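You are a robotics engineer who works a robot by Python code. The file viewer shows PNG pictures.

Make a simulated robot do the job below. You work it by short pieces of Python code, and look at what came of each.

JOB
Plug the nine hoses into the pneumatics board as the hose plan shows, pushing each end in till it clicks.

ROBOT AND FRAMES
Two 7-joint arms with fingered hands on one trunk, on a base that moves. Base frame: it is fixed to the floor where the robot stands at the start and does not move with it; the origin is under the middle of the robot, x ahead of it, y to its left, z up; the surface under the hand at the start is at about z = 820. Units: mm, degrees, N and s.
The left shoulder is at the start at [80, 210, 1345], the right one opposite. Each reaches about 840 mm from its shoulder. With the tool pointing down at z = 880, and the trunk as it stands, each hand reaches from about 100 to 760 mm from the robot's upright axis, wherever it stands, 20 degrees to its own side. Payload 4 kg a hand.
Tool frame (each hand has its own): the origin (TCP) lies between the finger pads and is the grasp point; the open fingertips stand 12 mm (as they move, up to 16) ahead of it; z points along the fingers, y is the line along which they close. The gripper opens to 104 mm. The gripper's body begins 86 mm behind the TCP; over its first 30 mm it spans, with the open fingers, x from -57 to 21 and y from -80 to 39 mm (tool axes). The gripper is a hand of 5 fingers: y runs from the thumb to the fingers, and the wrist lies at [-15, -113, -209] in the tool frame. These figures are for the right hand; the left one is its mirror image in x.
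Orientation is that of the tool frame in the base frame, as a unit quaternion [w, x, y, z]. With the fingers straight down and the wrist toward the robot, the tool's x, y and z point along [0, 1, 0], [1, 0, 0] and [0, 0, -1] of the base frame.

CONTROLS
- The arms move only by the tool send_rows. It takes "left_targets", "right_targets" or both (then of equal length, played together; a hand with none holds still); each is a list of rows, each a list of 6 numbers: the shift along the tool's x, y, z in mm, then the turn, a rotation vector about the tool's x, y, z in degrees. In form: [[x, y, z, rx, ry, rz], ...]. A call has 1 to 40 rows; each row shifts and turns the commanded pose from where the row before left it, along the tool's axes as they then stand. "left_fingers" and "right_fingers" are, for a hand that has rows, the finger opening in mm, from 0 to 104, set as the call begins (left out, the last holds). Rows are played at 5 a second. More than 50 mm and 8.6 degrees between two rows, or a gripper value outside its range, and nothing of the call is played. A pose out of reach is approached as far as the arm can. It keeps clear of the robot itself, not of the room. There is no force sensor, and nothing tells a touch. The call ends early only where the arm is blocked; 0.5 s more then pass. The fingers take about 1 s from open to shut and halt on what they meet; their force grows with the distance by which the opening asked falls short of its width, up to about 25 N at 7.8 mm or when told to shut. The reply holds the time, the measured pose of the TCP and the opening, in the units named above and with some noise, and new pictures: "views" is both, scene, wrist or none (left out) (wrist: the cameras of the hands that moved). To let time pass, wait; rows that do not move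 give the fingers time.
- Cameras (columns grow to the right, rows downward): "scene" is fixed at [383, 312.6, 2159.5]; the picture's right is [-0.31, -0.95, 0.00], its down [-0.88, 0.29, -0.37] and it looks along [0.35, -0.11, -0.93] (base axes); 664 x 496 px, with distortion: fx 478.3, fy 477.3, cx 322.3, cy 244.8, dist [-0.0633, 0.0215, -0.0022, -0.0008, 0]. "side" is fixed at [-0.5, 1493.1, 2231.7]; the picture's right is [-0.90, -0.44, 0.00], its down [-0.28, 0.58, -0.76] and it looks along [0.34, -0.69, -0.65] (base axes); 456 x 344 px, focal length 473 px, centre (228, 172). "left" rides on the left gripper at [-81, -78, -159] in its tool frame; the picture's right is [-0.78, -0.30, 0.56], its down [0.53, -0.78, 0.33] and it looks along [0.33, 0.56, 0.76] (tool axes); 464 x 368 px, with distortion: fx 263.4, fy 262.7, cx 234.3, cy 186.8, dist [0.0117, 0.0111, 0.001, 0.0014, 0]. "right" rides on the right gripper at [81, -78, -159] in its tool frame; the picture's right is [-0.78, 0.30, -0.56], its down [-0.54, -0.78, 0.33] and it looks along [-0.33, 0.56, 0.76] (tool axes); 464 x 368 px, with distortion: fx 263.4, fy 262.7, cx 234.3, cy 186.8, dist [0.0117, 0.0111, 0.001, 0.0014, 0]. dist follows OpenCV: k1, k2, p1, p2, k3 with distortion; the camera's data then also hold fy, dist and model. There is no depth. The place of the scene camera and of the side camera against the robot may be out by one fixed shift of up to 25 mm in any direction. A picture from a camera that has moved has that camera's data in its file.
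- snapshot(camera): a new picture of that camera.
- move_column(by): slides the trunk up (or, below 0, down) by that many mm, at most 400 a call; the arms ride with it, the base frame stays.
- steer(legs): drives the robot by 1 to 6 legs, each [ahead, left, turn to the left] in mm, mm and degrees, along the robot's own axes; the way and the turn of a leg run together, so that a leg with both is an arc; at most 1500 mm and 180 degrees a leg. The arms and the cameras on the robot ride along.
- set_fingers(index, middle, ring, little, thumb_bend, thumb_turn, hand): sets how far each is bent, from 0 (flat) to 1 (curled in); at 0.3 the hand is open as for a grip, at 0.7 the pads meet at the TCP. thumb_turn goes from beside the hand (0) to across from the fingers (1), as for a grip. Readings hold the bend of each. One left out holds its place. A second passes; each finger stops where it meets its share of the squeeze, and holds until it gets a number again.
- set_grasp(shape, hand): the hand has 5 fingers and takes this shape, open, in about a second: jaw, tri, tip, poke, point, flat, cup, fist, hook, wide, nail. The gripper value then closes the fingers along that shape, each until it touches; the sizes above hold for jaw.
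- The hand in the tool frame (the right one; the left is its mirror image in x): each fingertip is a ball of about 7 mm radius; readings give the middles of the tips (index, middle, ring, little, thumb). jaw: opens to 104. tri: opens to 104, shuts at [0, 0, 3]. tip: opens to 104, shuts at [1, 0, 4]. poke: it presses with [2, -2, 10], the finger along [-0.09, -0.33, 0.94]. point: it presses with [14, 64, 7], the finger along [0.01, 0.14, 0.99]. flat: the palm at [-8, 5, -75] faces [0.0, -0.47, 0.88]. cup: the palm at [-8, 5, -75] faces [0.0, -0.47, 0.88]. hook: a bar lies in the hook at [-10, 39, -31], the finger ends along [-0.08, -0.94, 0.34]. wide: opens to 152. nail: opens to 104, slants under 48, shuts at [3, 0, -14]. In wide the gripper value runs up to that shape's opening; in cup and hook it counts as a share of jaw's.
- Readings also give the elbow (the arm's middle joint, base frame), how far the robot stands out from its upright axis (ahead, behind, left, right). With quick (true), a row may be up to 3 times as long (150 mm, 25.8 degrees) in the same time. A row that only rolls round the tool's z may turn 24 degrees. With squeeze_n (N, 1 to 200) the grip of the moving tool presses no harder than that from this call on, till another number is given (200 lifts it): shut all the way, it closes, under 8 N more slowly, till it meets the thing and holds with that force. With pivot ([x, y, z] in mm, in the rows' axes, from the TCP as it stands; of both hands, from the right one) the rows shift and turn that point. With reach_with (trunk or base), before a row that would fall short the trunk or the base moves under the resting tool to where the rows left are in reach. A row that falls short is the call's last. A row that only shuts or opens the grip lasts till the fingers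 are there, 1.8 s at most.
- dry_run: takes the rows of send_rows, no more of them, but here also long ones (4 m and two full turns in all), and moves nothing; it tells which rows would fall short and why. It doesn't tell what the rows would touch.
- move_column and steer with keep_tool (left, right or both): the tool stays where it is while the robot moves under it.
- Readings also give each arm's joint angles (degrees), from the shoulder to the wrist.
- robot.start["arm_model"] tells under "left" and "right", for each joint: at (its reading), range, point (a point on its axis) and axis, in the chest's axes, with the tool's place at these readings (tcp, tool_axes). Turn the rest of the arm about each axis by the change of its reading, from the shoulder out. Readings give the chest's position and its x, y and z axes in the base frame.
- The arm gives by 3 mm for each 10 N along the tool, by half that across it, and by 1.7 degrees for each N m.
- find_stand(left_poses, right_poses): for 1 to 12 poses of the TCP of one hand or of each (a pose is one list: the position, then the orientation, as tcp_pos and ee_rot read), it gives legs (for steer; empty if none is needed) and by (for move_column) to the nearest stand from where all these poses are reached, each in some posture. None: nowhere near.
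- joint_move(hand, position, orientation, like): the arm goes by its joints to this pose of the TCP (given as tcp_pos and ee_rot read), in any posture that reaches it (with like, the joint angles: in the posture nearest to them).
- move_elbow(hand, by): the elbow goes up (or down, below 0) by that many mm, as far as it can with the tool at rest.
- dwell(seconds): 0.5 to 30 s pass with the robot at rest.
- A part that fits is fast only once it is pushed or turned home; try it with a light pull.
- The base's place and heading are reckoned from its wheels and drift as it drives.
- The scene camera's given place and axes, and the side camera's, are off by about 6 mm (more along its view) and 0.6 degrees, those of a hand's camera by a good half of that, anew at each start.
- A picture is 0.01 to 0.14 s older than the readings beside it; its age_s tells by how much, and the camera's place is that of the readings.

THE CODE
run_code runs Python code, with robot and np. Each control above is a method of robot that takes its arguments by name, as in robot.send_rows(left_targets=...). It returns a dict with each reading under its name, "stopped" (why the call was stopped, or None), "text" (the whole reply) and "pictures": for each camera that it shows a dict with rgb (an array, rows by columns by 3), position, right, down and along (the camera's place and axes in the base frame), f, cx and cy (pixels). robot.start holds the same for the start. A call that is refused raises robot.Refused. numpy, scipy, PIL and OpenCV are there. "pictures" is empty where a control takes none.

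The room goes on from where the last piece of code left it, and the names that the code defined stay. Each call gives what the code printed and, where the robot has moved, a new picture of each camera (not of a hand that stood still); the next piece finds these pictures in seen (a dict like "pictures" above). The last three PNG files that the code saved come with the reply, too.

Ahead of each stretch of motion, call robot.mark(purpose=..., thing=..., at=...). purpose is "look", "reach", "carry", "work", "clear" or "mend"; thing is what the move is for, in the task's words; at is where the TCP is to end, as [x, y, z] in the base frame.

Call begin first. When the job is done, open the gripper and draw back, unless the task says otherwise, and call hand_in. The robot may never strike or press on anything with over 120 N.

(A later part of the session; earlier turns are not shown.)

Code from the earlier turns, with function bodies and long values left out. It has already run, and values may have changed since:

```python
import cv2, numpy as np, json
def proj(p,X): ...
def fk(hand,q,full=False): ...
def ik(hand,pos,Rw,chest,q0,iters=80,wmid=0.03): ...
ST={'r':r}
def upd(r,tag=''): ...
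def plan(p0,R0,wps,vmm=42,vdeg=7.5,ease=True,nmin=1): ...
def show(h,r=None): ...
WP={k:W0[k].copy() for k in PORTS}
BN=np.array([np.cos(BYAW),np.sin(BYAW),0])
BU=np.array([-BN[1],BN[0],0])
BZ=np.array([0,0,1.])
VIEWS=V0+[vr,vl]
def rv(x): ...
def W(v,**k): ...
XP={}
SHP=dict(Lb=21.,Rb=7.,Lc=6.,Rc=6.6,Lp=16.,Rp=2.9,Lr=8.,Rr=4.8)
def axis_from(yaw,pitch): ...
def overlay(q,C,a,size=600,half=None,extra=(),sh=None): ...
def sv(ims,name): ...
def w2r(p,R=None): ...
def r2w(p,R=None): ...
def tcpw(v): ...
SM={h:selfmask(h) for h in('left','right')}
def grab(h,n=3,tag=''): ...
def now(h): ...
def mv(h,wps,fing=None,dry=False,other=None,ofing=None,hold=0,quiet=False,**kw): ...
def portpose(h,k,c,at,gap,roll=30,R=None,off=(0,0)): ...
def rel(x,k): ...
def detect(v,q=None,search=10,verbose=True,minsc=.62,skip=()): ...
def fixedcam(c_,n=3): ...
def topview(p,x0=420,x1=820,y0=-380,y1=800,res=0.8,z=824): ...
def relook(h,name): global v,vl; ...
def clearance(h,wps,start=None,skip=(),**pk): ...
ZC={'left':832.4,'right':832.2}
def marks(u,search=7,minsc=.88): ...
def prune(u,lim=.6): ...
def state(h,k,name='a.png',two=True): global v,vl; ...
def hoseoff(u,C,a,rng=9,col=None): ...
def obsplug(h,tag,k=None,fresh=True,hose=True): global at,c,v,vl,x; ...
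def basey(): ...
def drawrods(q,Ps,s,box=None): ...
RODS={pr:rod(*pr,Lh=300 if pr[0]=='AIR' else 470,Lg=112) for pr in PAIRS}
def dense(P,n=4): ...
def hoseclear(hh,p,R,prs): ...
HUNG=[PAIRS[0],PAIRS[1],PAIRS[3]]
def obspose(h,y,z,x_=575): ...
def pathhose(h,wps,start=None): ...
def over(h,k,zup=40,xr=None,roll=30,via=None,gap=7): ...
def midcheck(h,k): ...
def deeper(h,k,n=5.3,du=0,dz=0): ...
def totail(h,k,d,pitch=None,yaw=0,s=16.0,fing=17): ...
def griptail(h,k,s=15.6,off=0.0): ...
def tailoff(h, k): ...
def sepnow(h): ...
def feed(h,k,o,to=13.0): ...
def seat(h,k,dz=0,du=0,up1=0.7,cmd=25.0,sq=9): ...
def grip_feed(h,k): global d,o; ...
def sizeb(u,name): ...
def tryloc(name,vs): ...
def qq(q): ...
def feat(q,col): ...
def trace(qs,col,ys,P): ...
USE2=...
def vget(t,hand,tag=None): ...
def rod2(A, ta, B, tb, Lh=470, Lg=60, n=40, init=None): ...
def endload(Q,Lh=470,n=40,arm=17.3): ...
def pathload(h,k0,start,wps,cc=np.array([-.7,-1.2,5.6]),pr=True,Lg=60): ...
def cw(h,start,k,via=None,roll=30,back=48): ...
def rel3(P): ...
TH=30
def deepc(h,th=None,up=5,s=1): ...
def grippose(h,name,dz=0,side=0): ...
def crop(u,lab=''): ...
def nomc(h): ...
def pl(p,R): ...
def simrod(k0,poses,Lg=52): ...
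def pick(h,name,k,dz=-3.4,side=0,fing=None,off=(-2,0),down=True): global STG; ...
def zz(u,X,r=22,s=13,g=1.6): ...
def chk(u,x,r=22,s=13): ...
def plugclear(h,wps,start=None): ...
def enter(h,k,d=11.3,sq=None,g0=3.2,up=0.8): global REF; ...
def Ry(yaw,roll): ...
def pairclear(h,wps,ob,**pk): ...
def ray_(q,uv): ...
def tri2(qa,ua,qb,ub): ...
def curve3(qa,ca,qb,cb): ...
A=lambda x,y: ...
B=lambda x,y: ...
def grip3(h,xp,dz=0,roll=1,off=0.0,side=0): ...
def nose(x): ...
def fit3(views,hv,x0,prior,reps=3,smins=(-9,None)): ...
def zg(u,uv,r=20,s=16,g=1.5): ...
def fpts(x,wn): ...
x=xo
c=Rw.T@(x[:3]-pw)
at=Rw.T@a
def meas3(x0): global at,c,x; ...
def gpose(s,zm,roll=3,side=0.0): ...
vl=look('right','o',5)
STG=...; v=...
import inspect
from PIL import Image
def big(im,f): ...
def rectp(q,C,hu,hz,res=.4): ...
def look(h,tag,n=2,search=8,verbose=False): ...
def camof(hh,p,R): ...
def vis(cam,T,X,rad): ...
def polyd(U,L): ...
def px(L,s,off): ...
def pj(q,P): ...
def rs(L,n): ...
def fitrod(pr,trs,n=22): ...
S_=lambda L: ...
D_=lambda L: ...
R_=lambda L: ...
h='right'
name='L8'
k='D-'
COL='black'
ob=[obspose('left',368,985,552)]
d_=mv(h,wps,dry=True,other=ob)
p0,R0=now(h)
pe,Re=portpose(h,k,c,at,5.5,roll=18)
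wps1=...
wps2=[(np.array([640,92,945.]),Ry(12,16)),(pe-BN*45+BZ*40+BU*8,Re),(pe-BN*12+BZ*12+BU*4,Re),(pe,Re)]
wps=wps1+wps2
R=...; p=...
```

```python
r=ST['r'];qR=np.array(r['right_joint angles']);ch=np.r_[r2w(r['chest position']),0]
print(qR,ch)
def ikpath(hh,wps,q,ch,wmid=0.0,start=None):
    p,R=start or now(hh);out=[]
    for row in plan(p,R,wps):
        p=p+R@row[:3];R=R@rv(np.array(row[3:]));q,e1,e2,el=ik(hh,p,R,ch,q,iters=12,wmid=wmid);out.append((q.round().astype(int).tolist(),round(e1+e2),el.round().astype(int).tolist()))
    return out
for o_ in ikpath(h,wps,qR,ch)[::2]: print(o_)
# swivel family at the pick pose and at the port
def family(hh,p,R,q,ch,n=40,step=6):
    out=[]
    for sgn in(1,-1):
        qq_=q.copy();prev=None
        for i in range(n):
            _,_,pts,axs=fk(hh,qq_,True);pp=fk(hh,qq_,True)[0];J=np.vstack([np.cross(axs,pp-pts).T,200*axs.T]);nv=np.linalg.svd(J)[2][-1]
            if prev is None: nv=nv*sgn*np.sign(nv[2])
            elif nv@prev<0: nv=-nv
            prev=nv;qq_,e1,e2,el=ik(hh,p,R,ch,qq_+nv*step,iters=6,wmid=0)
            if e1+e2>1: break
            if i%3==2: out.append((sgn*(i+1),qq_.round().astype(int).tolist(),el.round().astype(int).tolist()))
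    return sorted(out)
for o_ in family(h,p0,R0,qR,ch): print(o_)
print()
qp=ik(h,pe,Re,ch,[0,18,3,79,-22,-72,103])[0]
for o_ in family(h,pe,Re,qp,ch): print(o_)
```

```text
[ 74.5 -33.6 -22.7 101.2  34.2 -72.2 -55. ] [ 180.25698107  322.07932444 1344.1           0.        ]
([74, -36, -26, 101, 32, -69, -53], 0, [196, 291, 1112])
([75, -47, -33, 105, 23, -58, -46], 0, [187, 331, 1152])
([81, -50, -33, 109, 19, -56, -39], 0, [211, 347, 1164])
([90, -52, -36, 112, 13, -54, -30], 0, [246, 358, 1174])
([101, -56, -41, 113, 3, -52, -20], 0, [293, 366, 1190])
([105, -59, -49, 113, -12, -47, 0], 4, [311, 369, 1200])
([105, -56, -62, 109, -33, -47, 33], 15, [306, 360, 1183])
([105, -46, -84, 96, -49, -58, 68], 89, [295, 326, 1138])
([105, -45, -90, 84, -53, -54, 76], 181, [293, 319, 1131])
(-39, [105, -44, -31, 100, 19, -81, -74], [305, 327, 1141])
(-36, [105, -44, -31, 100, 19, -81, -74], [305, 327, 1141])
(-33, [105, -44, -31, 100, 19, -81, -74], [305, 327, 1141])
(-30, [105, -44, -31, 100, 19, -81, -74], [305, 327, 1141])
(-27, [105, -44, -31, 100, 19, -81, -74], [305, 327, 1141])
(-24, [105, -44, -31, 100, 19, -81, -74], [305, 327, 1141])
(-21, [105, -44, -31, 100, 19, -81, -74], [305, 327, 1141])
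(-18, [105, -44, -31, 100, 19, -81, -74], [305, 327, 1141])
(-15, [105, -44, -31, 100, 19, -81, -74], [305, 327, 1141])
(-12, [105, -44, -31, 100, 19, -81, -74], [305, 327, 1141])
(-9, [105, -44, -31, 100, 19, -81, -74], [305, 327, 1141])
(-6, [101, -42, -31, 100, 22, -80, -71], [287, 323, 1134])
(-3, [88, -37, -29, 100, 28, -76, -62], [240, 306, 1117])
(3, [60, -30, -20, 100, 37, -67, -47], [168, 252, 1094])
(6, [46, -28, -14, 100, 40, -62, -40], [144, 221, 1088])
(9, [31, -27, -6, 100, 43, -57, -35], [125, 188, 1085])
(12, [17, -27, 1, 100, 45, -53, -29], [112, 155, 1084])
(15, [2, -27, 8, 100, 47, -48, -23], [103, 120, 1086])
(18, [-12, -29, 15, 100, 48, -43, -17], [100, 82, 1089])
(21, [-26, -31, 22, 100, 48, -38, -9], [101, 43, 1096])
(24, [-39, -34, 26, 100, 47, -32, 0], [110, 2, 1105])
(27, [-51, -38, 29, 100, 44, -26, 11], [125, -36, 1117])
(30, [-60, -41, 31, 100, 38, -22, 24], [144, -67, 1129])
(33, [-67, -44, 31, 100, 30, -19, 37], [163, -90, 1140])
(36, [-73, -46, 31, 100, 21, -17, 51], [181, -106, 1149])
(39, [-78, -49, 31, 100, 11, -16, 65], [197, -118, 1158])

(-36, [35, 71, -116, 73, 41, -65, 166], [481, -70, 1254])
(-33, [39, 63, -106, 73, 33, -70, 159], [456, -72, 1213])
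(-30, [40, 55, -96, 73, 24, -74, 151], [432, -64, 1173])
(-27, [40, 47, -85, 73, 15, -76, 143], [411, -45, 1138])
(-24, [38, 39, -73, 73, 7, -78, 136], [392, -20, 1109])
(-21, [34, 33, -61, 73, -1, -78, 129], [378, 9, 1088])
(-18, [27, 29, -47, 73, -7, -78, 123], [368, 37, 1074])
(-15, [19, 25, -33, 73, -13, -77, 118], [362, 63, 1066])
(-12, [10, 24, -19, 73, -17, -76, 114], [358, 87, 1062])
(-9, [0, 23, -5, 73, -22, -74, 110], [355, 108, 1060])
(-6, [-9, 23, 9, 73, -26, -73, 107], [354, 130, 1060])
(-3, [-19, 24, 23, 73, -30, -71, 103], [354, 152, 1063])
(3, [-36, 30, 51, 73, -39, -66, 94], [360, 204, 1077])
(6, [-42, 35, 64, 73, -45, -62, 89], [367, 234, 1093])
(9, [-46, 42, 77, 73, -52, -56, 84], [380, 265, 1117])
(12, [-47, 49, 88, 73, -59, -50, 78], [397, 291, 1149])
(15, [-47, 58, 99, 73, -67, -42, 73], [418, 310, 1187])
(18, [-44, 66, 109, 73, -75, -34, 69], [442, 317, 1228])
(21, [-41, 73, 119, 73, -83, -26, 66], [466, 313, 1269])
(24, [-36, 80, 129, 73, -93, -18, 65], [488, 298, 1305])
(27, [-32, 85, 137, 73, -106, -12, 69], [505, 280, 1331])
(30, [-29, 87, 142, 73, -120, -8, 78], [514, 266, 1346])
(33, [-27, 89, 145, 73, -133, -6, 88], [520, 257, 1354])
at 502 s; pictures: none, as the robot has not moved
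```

```python
robot.mark(purpose='carry',thing='black hose end to VALVE D -',at=[float(t) for t in w2r(pe)])
r=upd(robot.move_elbow(hand='right',by=-20),'elbow');print(r['text'].split('\n')[0][:300]);show(h)
u=look(h,'elbow');STG.append(u);sv([crop(w) for w in STG],'a.png')
d_=mv(h,wps,dry=True)
qR=np.array(ST['r']['right_joint angles'])
for o_ in ikpath(h,wps,qR,ch)[::2]: print(o_)
```

```text
t: 502.6
right t 502.6 pos [492.4 175.6 843.4] w 7.9 tips [1.2, 11.5, 4.1] [-0.4, -12.3, 2.3] q [ 67. -32. -20. 101.  37. -70. -51.] el [ 184.  276. 1100.]
FEW LANDMARKS right []
18 rows: right hand would fall short: row 15, 16, 17, 18 (row 15: joint 1 at its end (1 is at the shoulder); short by 29.0 mm and 4.0 degrees; another posture of the arm reaches the last pose; with reach_with the robot looks for a place from which the rows are in reach)
([66, -34, -24, 102, 34, -67, -49], 0, [176, 275, 1106])
([68, -44, -33, 105, 24, -56, -40], 0, [166, 311, 1140])
([75, -47, -33, 109, 19, -54, -32], 0, [187, 330, 1151])
([84, -49, -36, 112, 13, -53, -23], 0, [221, 345, 1159])
([95, -52, -42, 113, 2, -52, -12], 0, [267, 357, 1172])
([105, -58, -49, 113, -12, -48, 0], 1, [311, 368, 1198])
([105, -56, -62, 109, -33, -47, 33], 15, [306, 360, 1183])
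([105, -46, -84, 96, -49, -58, 68], 89, [295, 326, 1138])
([105, -45, -90, 84, -53, -54, 76], 181, [293, 319, 1131])
at 503 s; pictures: scene, side, a.png
```

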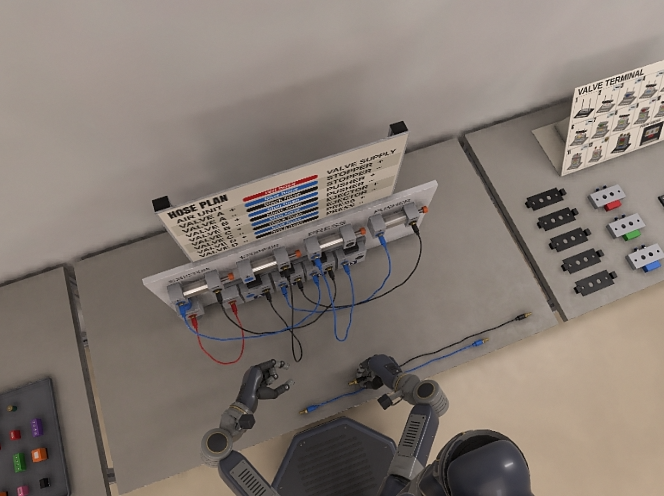

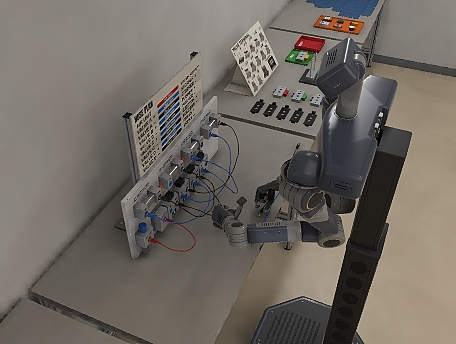

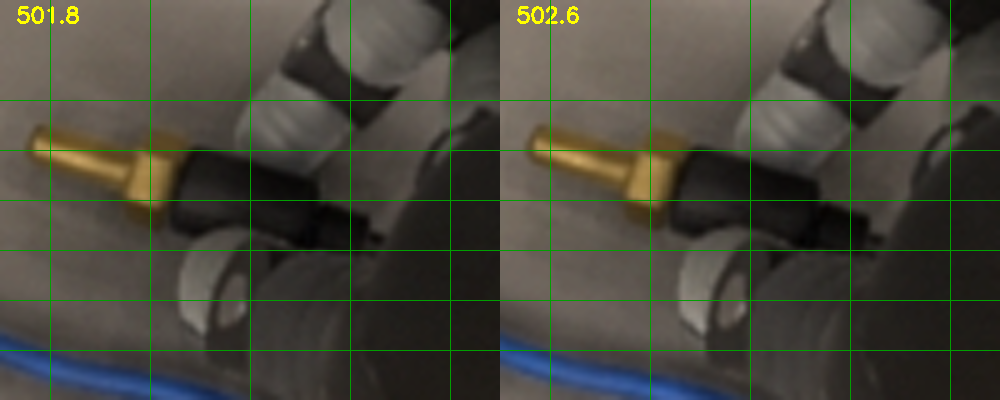

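```python
print(r['text'][:1500])
tail_=[(pe-BN*45+BZ*40+BU*8,Re),(pe-BN*12+BZ*12+BU*4,Re),(pe,Re)]
V={}
V['a']=[(np.array([500,222,851.]),Ry(90,6)),(np.array([512,250,864.]),Ry(88,14)),(np.array([535,195,885.]),Ry(78,22)),(np.array([580,110,915.]),Ry(60,24)),(np.array([650,85,945.]),Ry(28,22))]+tail_
V['b']=[(np.array([500,222,851.]),Ry(90,2)),(np.array([512,250,864.]),Ry(88,5)),(np.array([535,190,885.]),Ry(84,10)),(np.array([590,95,915.]),Ry(72,14)),(np.array([660,70,945.]),Ry(40,18))]+tail_
V['c']=[(np.array([500,222,851.]),Ry(90,8)),(np.array([512,250,864.]),Ry(88,18)),(np.array([535,195,885.]),Ry(76,28)),(np.array([580,110,915.]),Ry(50,32)),(np.array([650,85,945.]),Ry(18,28))]+tail_
for n_,w in V.items():
    print(n_);pathhose(h,w);plugclear(h,w);d_=mv(h,w,dry=True);print([o_[0][0] for o_ in ikpath(h,w,qR,ch)])
```

```text
t: 502.6
left_tcp_pos: [554.5, 356.7, 986.3]
left_ee_rot: [0.335, 0.631, 0.607, -0.348]
left_gripper_width: 25.4
left_shape: tip
left_bend: [0.61, 0.93, 0.95, 0.96, 0.61, 1.0]
left_fingertips: [[0.1, 18.4, 3.7], [8.7, -4.3, -46.3], [25.3, -7.6, -55.7], [34.8, -7.7, -61.6], [-0.6, -19.3, 2.6]]
left_joint angles: [61.9, -27.0, -37.8, 108.1, 48.8, -75.9, -18.3]
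left_elbow: [176.8, 410.8, 1082.5]
right_tcp_pos: [492.4, 175.6, 843.4]
right_ee_rot: [-0.193, 0.697, 0.669, 0.174]
right_gripper_width: 7.9
right_shape: tip
right_bend: [0.65, 0.98, 0.99, 1.0, 0.67, 1.0]
right_fingertips: [[1.2, 11.5, 4.1], [-8.3, -2.8, -53.9], [-25.4, -4.7, -60.8], [-37.4, -6.8, -67.5], [-0.4, -12.3, 2.3]]
right_joint angles: [67.0, -31.9, -19.9, 100.9, 36.7, -69.5, -51.4]
right_elbow: [184.3, 276.0, 1099.5]
trunk travel left (down, up): [-720.0, 120.0]
robot x, y, heading: [180.4, 326.6, -0.6]
stands out: [420.0, 270.0, 297.0, 319.0]
chest position: [180.7, 328.1, 1344.3]
chest axes: [[0.9999, -0.0101, -0.0006], [0.0101, 0.9999, 0.0003], [0.0006, -0.0003, 1.0]]
a
right hose clearance along path [63, 46, 26, 22, 40, 57, 71, 63, 54, 43, 35, 28, 14, 4, 2, -4, -4, -8]
plug-hose clearance [119, 112, 88, 85, 59, 36, 43, 51, 51, 43, 38, 28, 17, 14, 15, 23, 34, 37]
18 rows: every row is in reach
[66, 67, 71, 77, 84, 91, 98, 102, 105, 105, 105, 105, 105, 105, 105, 105, 105, 105]
b
right hose clearance along path [66, 51, 31, 37, 49, 64, 61, 49, 40, 31, 24, 20, 10, 2, -2, -1, -1, -4, -4, -8]
plug-hose clearance [119, 111, 86, 75, 54, 42, 53, 59, 45, 36, 30, 19, 10, 8, 8, 12, 15, 23, 34, 37]
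20 rows: every row is in reach
[66, 66, 69, 74, 79, 84, 88, 89, 88, 86, 81, 76, 71, 65, 59, 51, 44, 38, 34, 33]
c
right hose clearance along path [62, 44, 27, 15, 31, 43, 56, 66, 68, 65, 57, 46, 36, 28, 9, 1, -5, -4, -8]
plug-hose clearance [119, 114, 92, 86, 75, 56, 37, 36, 45, 53, 48, 41, 34, 23, 14, 16, 24, 34, 37]
19 rows: every row is in reach
[66, 67, 71, 76, 83, 89, 95, 101, 105, 105, 105, 105, 105, 105, 105, 105, 105, 105, 105]
at 503 s; pictures: scene, side
```

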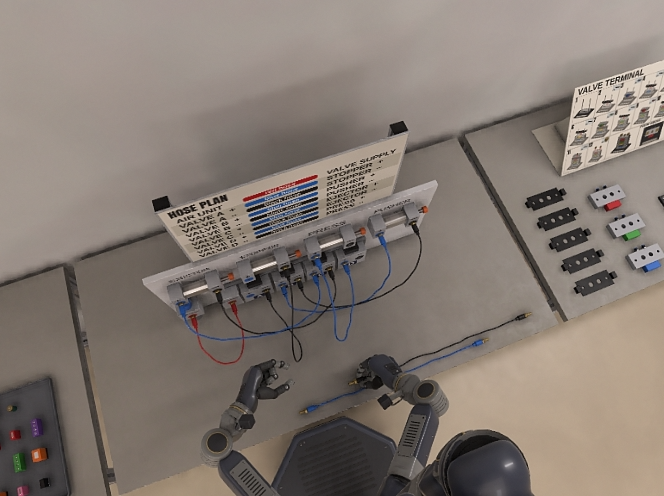

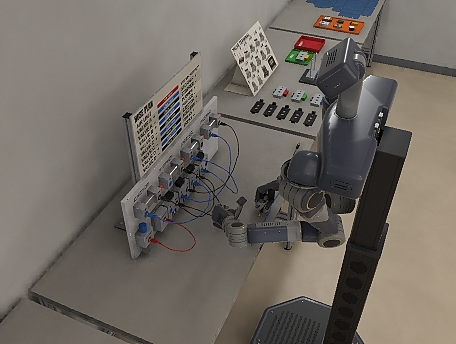

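```python
wps1=[(np.array([500,222,851.]),Ry(90,2)),(np.array([511,250,864.]),Ry(89,4)),(np.array([530,190,885.]),Ry(85,9)),(np.array([578,92,918.]),Ry(70,14)),(np.array([630,72,948.]),Ry(38,17))]
wps2=[(np.array([695,86,958.]),Ry(9,18)),(pe-BN*32+BZ*34+BU*7,Re),(pe-BN*10+BZ*10+BU*3,Re),(pe,Re)]
w=wps1+wps2
pathhose(h,w);plugclear(h,w);d_=mv(h,w,dry=True);print([o_[0][0] for o_ in ikpath(h,w,qR,ch)]);clearance(h,w)
if 'every row' in d_['text']:
    mv(h,wps1,vmm=28,vdeg=7,squeeze_n=8)
    u=look(h,'stg');STG.append(u);print('sep',sepnow(h));sv([crop(w_) for w_ in STG],'a.png')
```

```text
right hose clearance along path [66, 51, 33, 42, 56, 74, 71, 65, 60, 53, 46, 38, 33, 23, 11, 4, -7, -4, -8]
plug-hose clearance [119, 111, 88, 77, 57, 51, 62, 67, 60, 52, 46, 37, 28, 23, 18, 17, 26, 34, 37]
19 rows: every row is in reach
[66, 66, 68, 73, 78, 83, 86, 87, 87, 88, 88, 88, 87, 76, 63, 51, 39, 36, 35]
clear: board (32.1, 18, 4) table 14 other hand 139 plugs (20.2, 'D+', 18, 4)
16 rows err [ 0.2  1.2 -1.4] [-0.08 -0.33  0.05]
right t 506.6 pos [621.1  60.6 946.6] w 8.0 tips [1.2, 11.5, 4.1] [0.0, -12.0, 2.7] q [ 88.  -9. -63. 109.   3. -74.  41.] el [ 236.  174. 1047.]
sep 23.572229423624744
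at 507 s; pictures: scene, right, side, a.png
```

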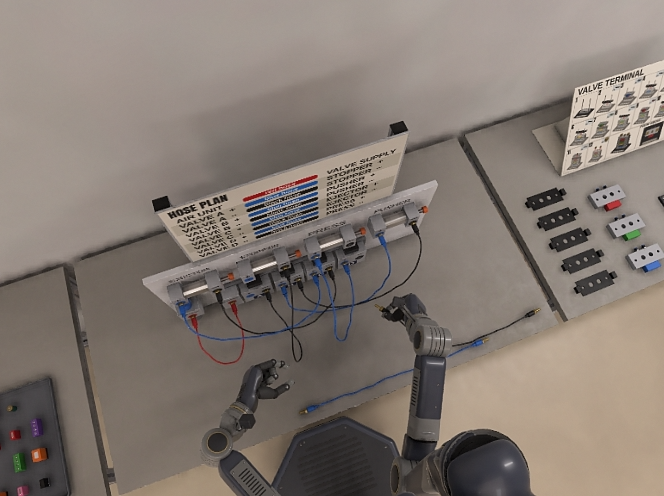

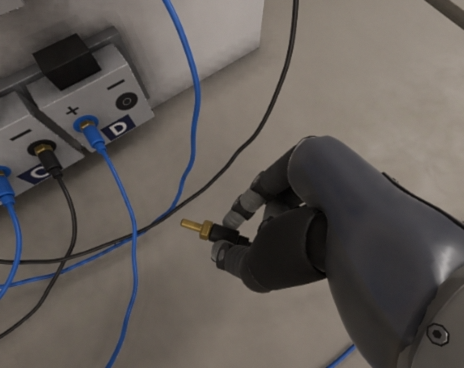

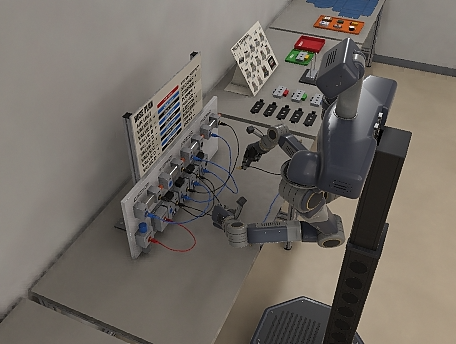

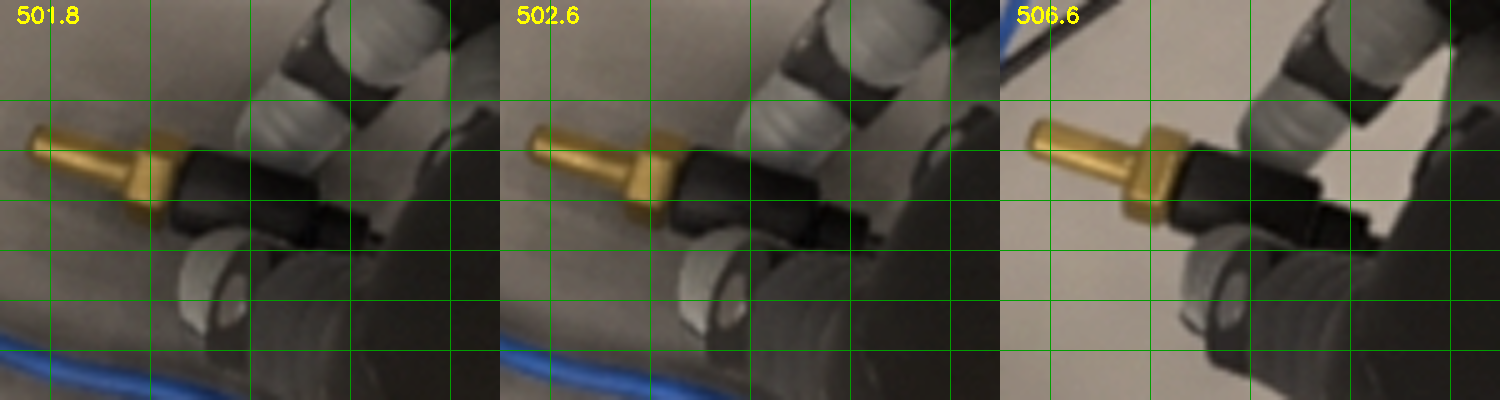

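```python
qs=fixedcam('scene');qd=fixedcam('side')
Image.fromarray(topview(qs,420,840,-420,420,.6)).save('a.png')
Image.fromarray(drawrods(qd,[],6,(170,100,330,250))).save('b.png')
cs,ats=c.copy(),at.copy();obsplug(h,'mid');print(cs,ats,c,at)
```

```text
body only: yaw 37.7 pitch 7.1 | hose line: score 0.50 offset 4.1 slope -0.20
in hand [ 1.4 -0.3  4.7] theta 29.3 yaw -2.2 below tips 0.7 ahead 1.3 side -0.1 sep 23.5 sd [0.1 0.1 0.2 0.5 0.5]
[ 1.1339736  -0.4840844   6.31324411] [ 0.86816758 -0.02662604  0.49555637] [ 1.35337219 -0.32213564  4.65850449] [ 0.87171589 -0.03762179  0.48856526]
at 507 s; pictures: a.png, b.png, c.png
```

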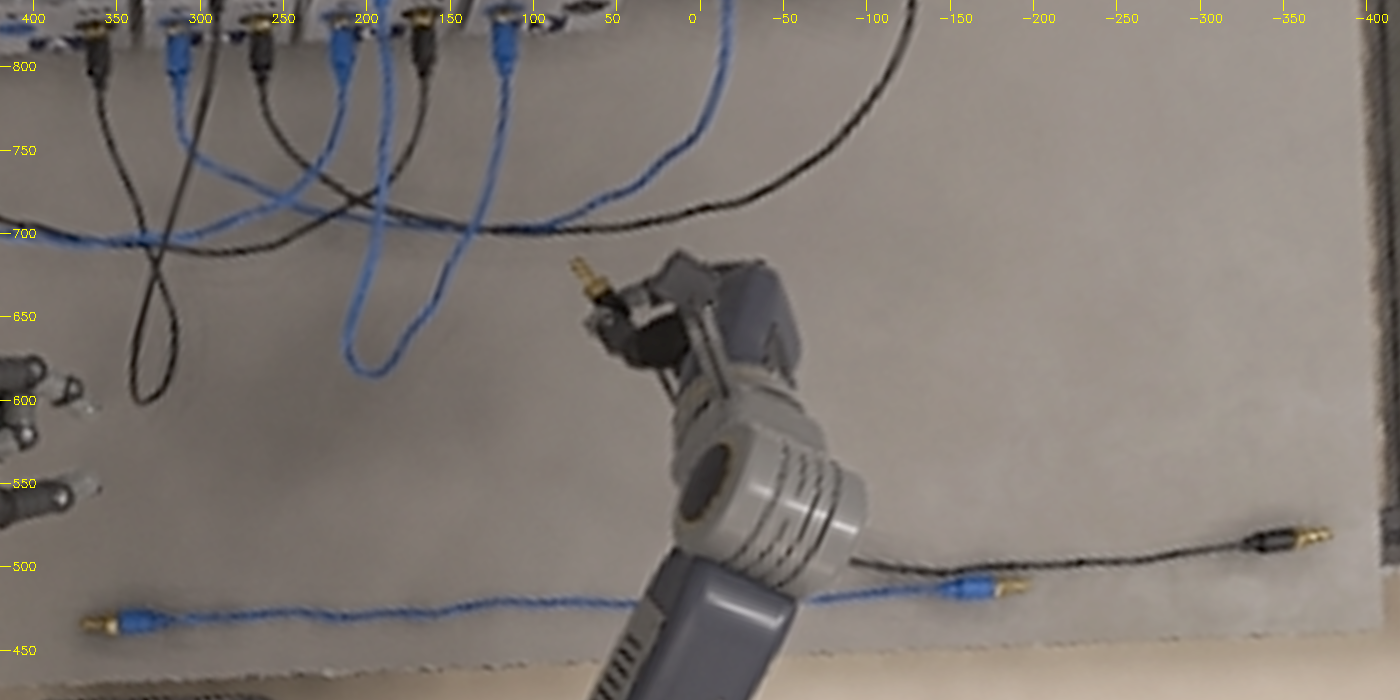

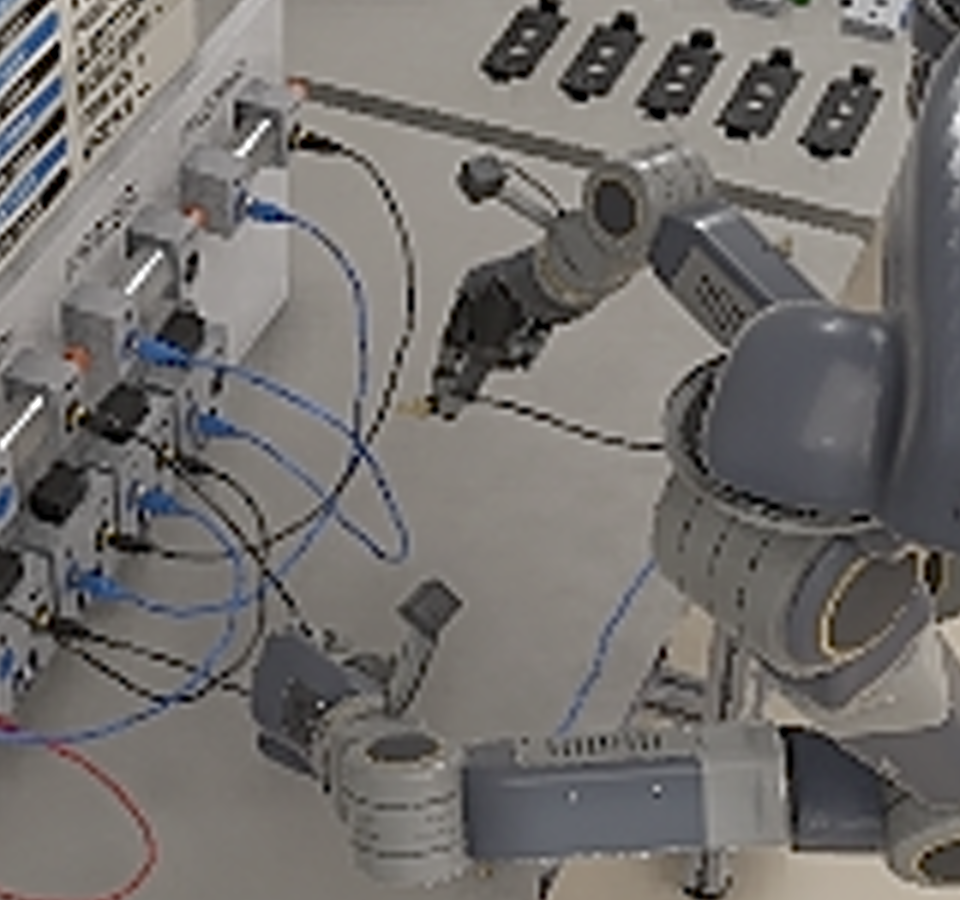

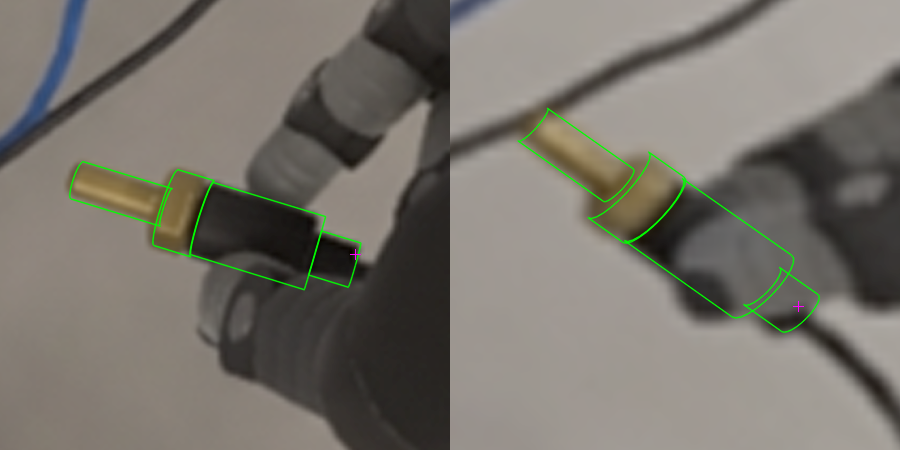

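```python
pe,Re=portpose(h,k,c,at,5.5,roll=18)
wps2=[(np.array([695,86,958.]),Ry(12,18)),(pe-BN*32+BZ*34+BU*7,Re),(pe-BN*10+BZ*10+BU*3,Re),(pe,Re)]
pathhose(h,wps2);plugclear(h,wps2);d_=mv(h,wps2,dry=True)
if 'every row' in d_['text']:
    mv(h,wps2,vmm=20,vdeg=6,squeeze_n=8)
    obsplug(h,'pre',k);STG.append(v);print('sep',sepnow(h),list(v['obs']));sv([crop(w_) for w_ in STG[-3:]],'a.png')
```

```text
right hose clearance along path [39, 36, 24, 11, 6, -5, -7, -6, -10]
plug-hose clearance [39, 33, 26, 19, 17, 16, 28, 34, 37]
9 rows: every row is in reach
11 rows err [-0.7 -0.1 -0.2] [ 0.37 -0.06  0.13]
right t 509.8 pos [757.3  64.2 908.9] w 6.6 tips [0.8, 11.2, 5.3] [0.0, -12.0, 2.7] q [ 37.  32. -61.  75.  -1. -79. 128.] el [ 366.   10. 1087.]
body only: yaw 2.5 pitch 11.5 | hose line: score 0.50 offset 8.4 slope -0.06
in hand [ 1.  -0.3  4.5] theta 29.4 yaw -4.7 below tips 0.1 ahead 0.8 side 0.1 sep 23.2 sd [0.1 0.2 0.3 0.4 0.7]
D- tip: depth -5.9 left 1.5 up -0.9 | yaw 2.6 pitch 0.5
sep 23.358938332038978 ['D-', 'mD+', 'mD-', 'lD']
at 510 s; pictures: scene, right, side, c.png, a.png
```

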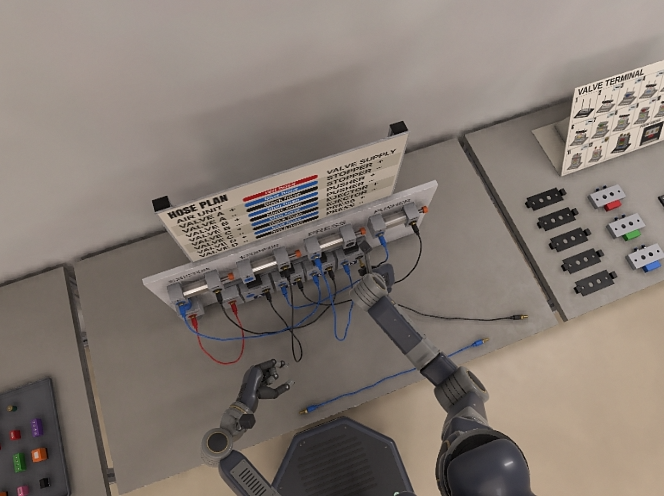

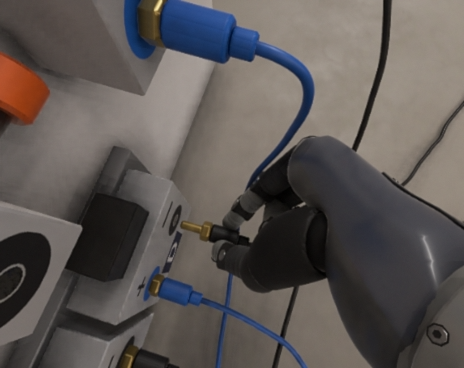

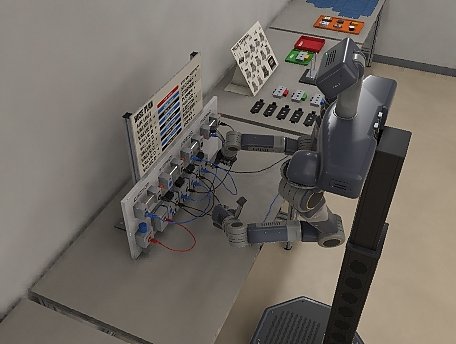

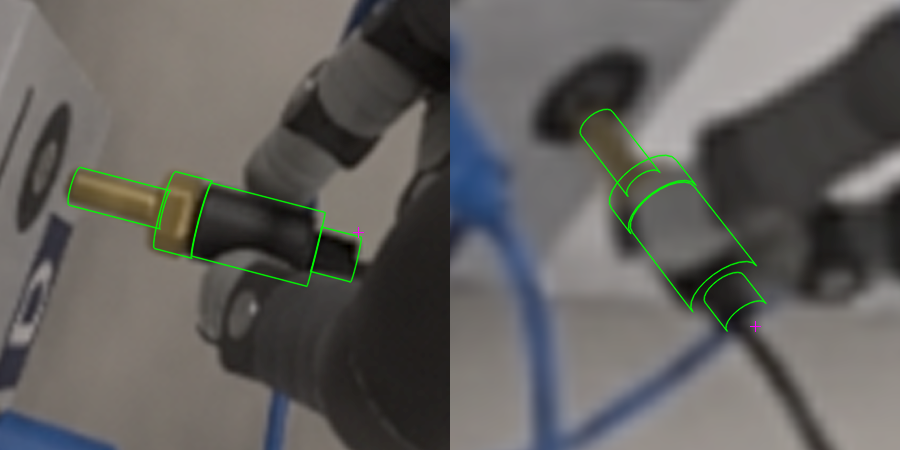

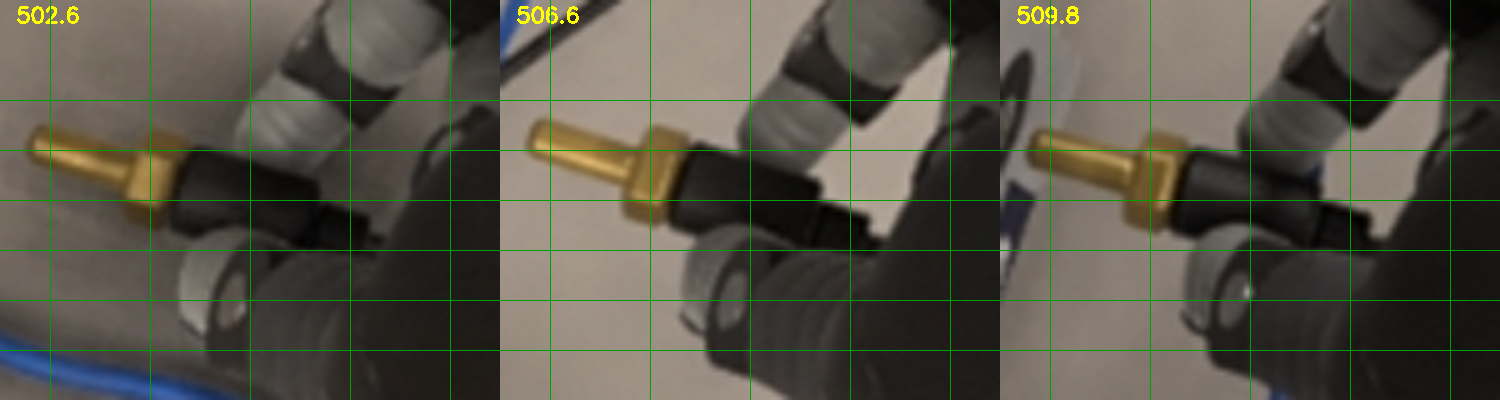

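```python
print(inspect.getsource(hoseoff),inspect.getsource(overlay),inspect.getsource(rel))
x_keep=x.copy();c_keep,at_keep=c.copy(),at.copy()
q=W(vl);uv=proj(q,x[:3])[0];x0_,y0_=int(uv[0])-30,int(uv[1])-30
im=cv2.resize(np.clip(255*(vl['rgb'][y0_:y0_+70,x0_:x0_+70]/255.)**.7*1.2,0,255).astype(np.uint8),None,fx=12,fy=12,interpolation=cv2.INTER_LANCZOS4).copy()
a=axis_from(*x[3:])
for s_ in (33,17,10,-10,-17.3,-25,-35,-45):
    u_=(proj(q,x[:3]+a*s_)[0]-[x0_,y0_]+.5)*12-.5;cv2.circle(im,tuple(int(t) for t in u_),3,(0,255,0),-1)
Image.fromarray(im).save('a.png')
```

```text
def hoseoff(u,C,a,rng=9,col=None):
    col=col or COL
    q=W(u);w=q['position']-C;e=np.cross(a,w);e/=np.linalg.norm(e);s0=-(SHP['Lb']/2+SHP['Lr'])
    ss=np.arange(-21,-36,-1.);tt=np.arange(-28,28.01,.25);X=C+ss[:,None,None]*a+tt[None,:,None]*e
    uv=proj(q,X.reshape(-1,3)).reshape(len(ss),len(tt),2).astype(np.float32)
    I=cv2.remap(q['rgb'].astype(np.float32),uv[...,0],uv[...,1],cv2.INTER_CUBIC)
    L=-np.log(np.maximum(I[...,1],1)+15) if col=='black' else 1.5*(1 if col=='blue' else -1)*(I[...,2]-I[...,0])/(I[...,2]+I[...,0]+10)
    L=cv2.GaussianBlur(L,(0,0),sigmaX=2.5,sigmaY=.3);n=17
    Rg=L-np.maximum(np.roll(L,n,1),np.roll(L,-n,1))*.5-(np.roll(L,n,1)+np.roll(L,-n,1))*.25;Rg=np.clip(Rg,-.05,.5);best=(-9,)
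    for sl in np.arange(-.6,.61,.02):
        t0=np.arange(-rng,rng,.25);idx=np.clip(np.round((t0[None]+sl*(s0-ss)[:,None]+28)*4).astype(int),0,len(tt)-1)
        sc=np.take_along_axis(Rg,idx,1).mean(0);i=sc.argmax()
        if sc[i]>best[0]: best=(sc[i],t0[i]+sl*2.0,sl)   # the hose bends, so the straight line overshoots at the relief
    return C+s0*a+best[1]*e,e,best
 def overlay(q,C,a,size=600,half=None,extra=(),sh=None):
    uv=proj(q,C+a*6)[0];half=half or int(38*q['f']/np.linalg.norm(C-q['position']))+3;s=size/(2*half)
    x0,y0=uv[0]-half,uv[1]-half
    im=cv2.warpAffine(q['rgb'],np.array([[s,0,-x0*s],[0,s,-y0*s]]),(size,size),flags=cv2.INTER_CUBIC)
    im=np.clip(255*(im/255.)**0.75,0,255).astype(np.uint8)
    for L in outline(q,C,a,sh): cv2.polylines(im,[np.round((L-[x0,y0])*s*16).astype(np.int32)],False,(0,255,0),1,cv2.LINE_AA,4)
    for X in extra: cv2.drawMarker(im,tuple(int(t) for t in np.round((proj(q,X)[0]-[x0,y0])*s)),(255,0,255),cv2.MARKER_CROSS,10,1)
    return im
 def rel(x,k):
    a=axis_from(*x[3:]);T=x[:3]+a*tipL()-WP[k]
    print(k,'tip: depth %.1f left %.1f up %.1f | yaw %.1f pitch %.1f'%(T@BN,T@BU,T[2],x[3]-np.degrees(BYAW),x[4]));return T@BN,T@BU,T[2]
at 510 s; pictures: a.png
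```

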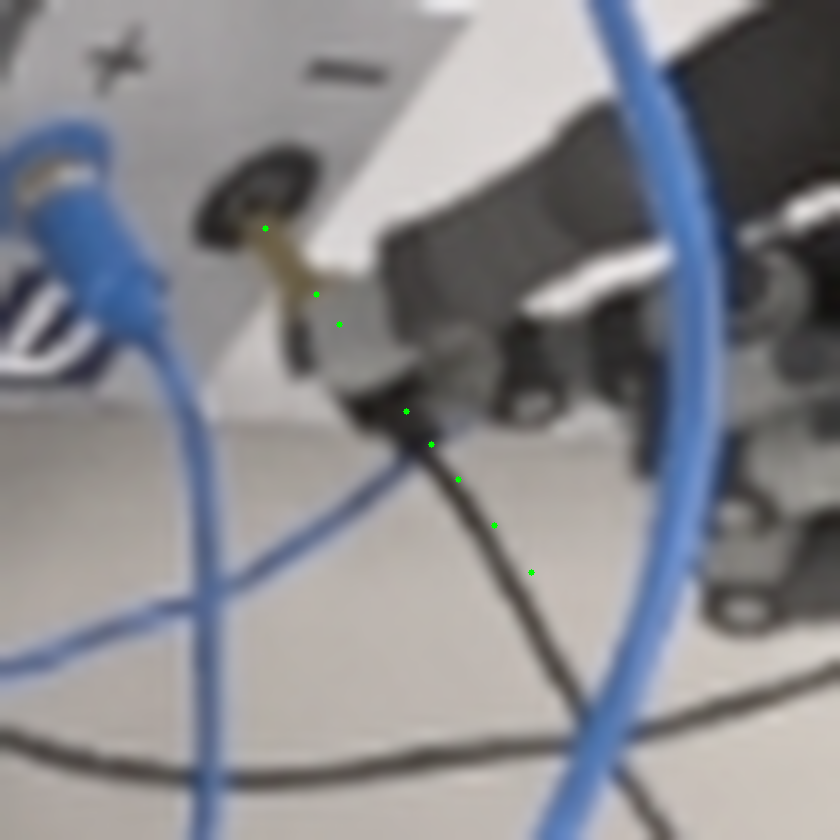

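```python
def hoseoff(u,C,a,rng=9,col=None):
    col=col or COL
    q=W(u);w=q['position']-C;e=np.cross(a,w);e/=np.linalg.norm(e);s0=-(SHP['Lb']/2+SHP['Lr'])
    ss=np.arange(-21,-36,-1.);tt=np.arange(-28,28.01,.25);X=C+ss[:,None,None]*a+tt[None,:,None]*e
    uv=proj(q,X.reshape(-1,3)).reshape(len(ss),len(tt),2).astype(np.float32)
    I=cv2.remap(q['rgb'].astype(np.float32),uv[...,0],uv[...,1],cv2.INTER_CUBIC)
    L=-np.log(np.maximum(I[...,1],1)+15) if col=='black' else 1.5*(1 if col=='blue' else -1)*(I[...,2]-I[...,0])/(I[...,2]+I[...,0]+10)
    L=cv2.GaussianBlur(L,(0,0),sigmaX=2.5,sigmaY=.3);n=17
    Rg=L-np.maximum(np.roll(L,n,1),np.roll(L,-n,1))*.5-(np.roll(L,n,1)+np.roll(L,-n,1))*.25;Rg=np.maximum(Rg,-.05);Rg=np.where(Rg>.4,.4+(Rg-.4)*.4,Rg);best=(-9,)
    for sl in np.arange(-.6,.61,.02):
        t0=np.arange(-rng,rng,.25);idx=np.clip(np.round((t0[None]+sl*(s0-ss)[:,None]+28)*4).astype(int),0,len(tt)-1)
        sc=np.take_along_axis(Rg,idx,1).mean(0);i=sc.argmax()
        if sc[i]>best[0]: best=(sc[i],t0[i]+sl*2.0,sl)
    return C+s0*a+best[1]*e,e,best
T,e,b=hoseoff(vl,x[:3],axis_from(*x[3:]));print(b,e)
# fit: own camera's outline, the hose line, and the plug's known seat in the pinch
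pw,Rw=tcpw(v);m=pw+Rw@(v['tips'][0]+v['tips'][4])/2;dn=Rw@np.array([-np.sin(np.radians(TH)),0,np.cos(np.radians(TH))])
def goldoff(u,C,a):
    q=W(u);w=q['position']-C;e=np.cross(a,w);e/=np.linalg.norm(e);tt=np.arange(-7,7.01,.2);X=C+np.arange(21,28,1.)[:,None,None]*a+tt[None,:,None]*e
    uv=proj(q,X.reshape(-1,3)).reshape(7,len(tt),2).astype(np.float32);I=cv2.remap(q['rgb'].astype(np.float32),uv[...,0],uv[...,1],cv2.INTER_CUBIC).mean(0)
    g=(I[:,0]-I[:,2])/(I[:,0]+I[:,2]+10);g=np.maximum(g-(g.max()+g.min())/2,0);t=(g*tt).sum()/g.sum();return C+24*a+t*e,e,t
G,eg,tg=goldoff(vl,x[:3],axis_from(*x[3:]));print('stem offset',tg)
pr=lambda x:np.array([(x[:3]-17.3*axis_from(*x[3:5])-T)@e/.3,(x[:3]+24*axis_from(*x[3:5])-G)@eg/.3])
x,sd=fit3([v],v,x,pr,smins=(2,));a=axis_from(*x[3:]);c=Rw.T@(x[:3]-pw);at=Rw.T@a;rel(x,k);print(c,at,'below',(x[:3]-m)@dn,sd)
sv([overlay(W(u),x[:3],a,450,extra=[T,G]) for u in(v,vl)],'c.png')
```

```text
(np.float32(0.62230706), np.float64(-1.329999999999999), np.float64(-0.03999999999999948)) [ 0.03597014 -0.5075318   0.86088189]
stem offset -0.9877348265086845
D- tip: depth -5.7 left 1.4 up -1.5 | yaw 2.0 pitch 2.0
[ 0.51080976 -0.07678772  5.85544703] [ 0.88224607 -0.07909302  0.46409715] below 1.551459376938041 [0.09292312 0.19046149 0.28595472 0.49380204 0.64605052]
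at 510 s; pictures: c.png
```

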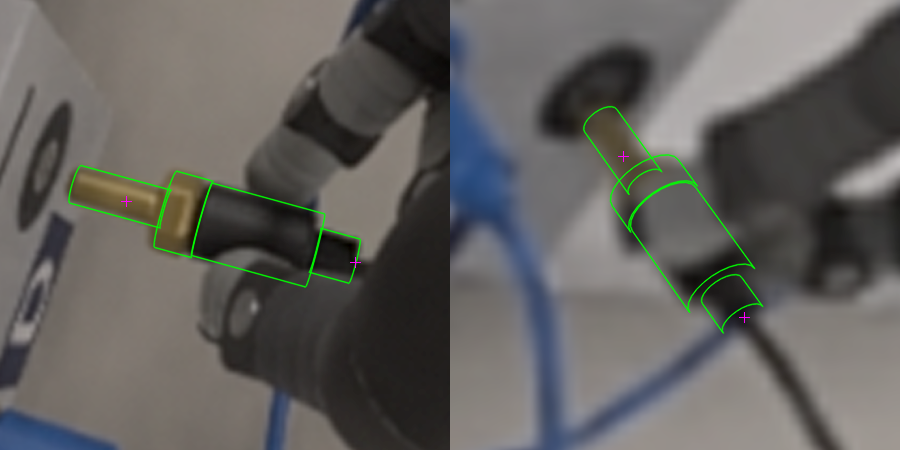

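```python
d=enter(h,k,9);o=tailoff(h,k) if False else None;print(v['tips'][[0,4]],list(v['obs']))
STG.append(v);sv([crop(w_) for w_ in STG[-2:]],'a.png')
```

```text
6 rows err [-1.8 -1.7  0.5] [ 0.07  0.33 -0.41]
FEW LANDMARKS right ['D-']
D- depth 5.1 | tips behind centre 1.0 left -0.9 up 1.7 sep 23.4 tilt x1e4: 6  side 1 [180.9, 327.5, 1344.4]
  hose line score 0.62 -> tail up 0.8 (pitch -1.0) slope -0.02
[[  0.8  12.2   4.1]
 [ -1.9 -11.    3.6]] ['D-']
at 511 s; pictures: scene, right, side, b.png, a.png
```

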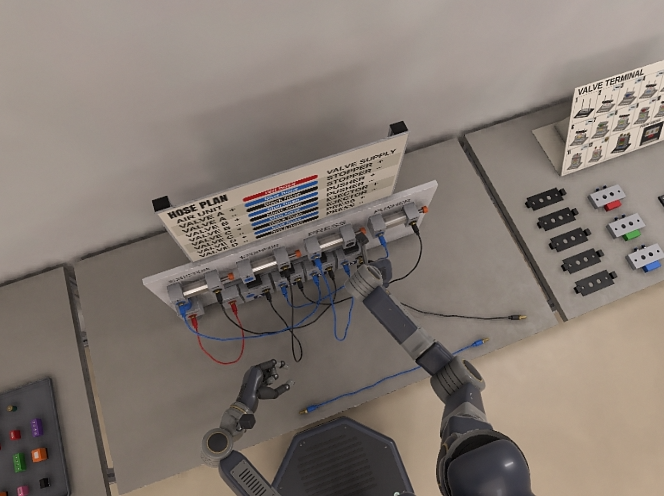

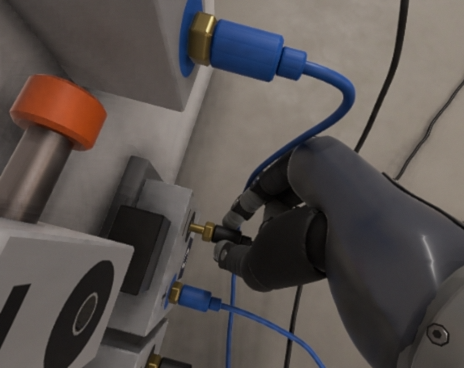

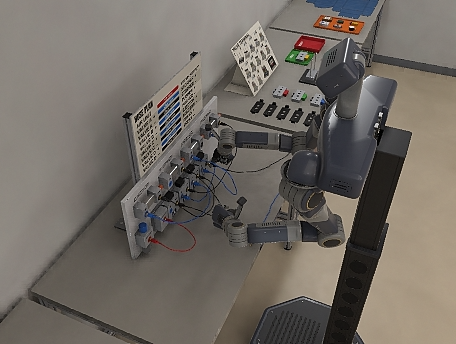

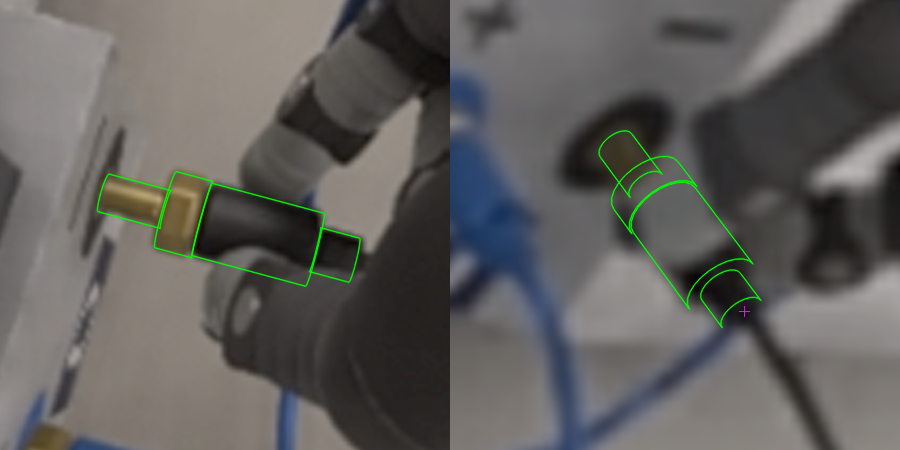

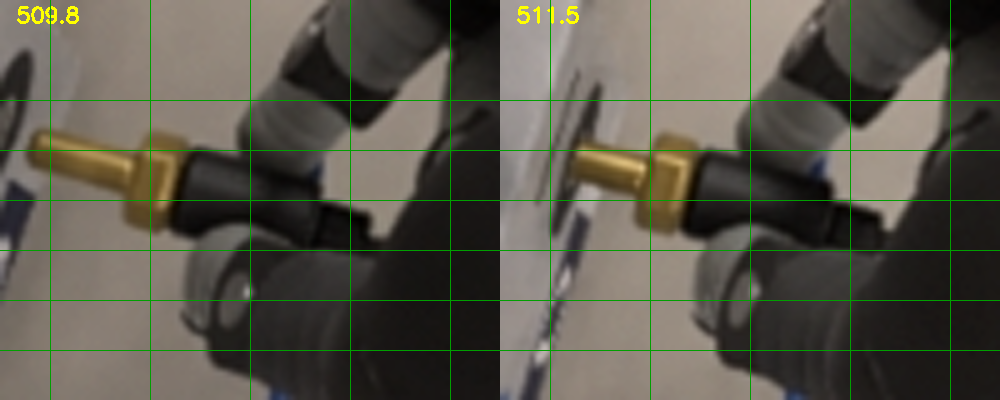

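```python
TRK={}
def addtrk(u,keys,ss=(3,12,26)):
    q=W(u)
    for kk in keys:
        for s_ in ss:
            X=WP[kk]-BN*s_;w=q['position']-X;X=X+4.5*w/np.linalg.norm(w);uv=proj(q,X)[0];r_=int(np.clip(9*q['f']/np.linalg.norm(w),7,16))
            if (uv>r_+1).all() and uv[0]<462-r_ and uv[1]<366-r_ and not SM[u['hand']][int(uv[1])-r_:int(uv[1])+r_,int(uv[0])-r_:int(uv[0])+r_].any():
                n_='k%s%d'%(kk,s_);XP.setdefault(n_,X);TRK.setdefault(n_,[]).append((u['hand'],q,r_))
def track(u,search=10,minsc=.9):
    q=W(u);out={};S=3
    for n_,refs in TRK.items():
        X=XP[n_];refs=[r_ for r_ in refs if r_[0]==u['hand'] and np.linalg.norm(r_[1]['position']-q['position'])<45]
        if not refs: continue
        _,qr,r_=min(refs,key=lambda r_:np.linalg.norm(r_[1]['position']-q['position']))
        w=qr['position']-X;w/=np.linalg.norm(w);e1=BN-w*(BN@w);e1/=np.linalg.norm(e1);e1=BN;e2=np.cross(w,BN);e2/=np.linalg.norm(e2)
        cor=X+np.array([[1,1],[-1,1],[-1,-1],[1,-1]])@np.array([e1,e2])*8
        uv=proj(q,X)[0]
        if (uv<r_+3).any() or uv[0]>460-r_ or uv[1]>364-r_: continue
        H=cv2.getPerspectiveTransform(np.float32(proj(qr,cor)),np.float32((proj(q,cor)-uv+r_)*S))
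        t=cv2.warpPerspective(qr['rgb'].astype(np.float32),H,(2*r_*S+1,)*2,flags=cv2.INTER_CUBIC)
        P=cv2.warpAffine(u['rgb'].astype(np.float32),np.array([[S,0,(r_+search-uv[0])*S],[0,S,(r_+search-uv[1])*S]]),(2*(r_+search)*S+1,)*2,flags=cv2.INTER_CUBIC,borderMode=cv2.BORDER_REPLICATE)
        sc=cv2.matchTemplate(P,t,cv2.TM_CCOEFF_NORMED);iy,ix=np.unravel_index(sc.argmax(),sc.shape)
        if sc.max()>minsc and 0<iy<sc.shape[0]-1 and 0<ix<sc.shape[1]-1:
            sub=lambda a,b,c_:.5*(a-c_)/min(a-2*b+c_,-1e-9)
            out[n_]=uv+np.array([ix+sub(*sc[iy,ix-1:ix+2]),iy+sub(*sc[iy-1:iy+2,ix])])/S-search
    return out
look0=look
def look(h,tag,n=2,search=8,verbose=False):
    u=grab(h,n,tag);u['obs']=marks(u,8);prune(u,1.0)
    if len(u['obs'])<3:
        u['dv']=np.zeros(6);m2=marks(u,15,.92);m2.update(track(u,14))
        if len(m2)>len(u['obs']): u['obs']=m2
        prune(u,1.0)
    m=marks(u,3) if u['obs'] else {}
    if len(m)<3: m.update(track(u,4))
    detect(u,W(u),search=4 if m else search,verbose=verbose,minsc=.78);u['obs'].update(m);prune(u,.6 if len(m)>5 else .8);VIEWS.append(u)
    if len(u['obs'])<2: print('FEW LANDMARKS',h,list(u['obs']))
    return u
addtrk(STG[-2],['D+','PU+','C-'])
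dv0=v['dv'].copy();d=state(h,k);print(dv0.round(2),v['dv'].round(2),list(v['obs']),v['res'])
```

```text
D- depth 5.4 | tips behind centre 1.0 left -0.8 up 0.8 sep 23.4 tilt x1e4: 6  side 1 [180.9, 327.5, 1344.4]
  hose line score 0.62 -> tail up 0.8 (pitch -1.1) slope -0.02
[-0.38  1.81 -0.17  0.04  0.01  0.  ] [ 0.25  2.04 -1.03 -0.02  0.12 -0.03] ['D-', 'kD+3', 'kD+12', 'kPU+3'] 0.1880376369017256
at 511 s; pictures: a.png
```

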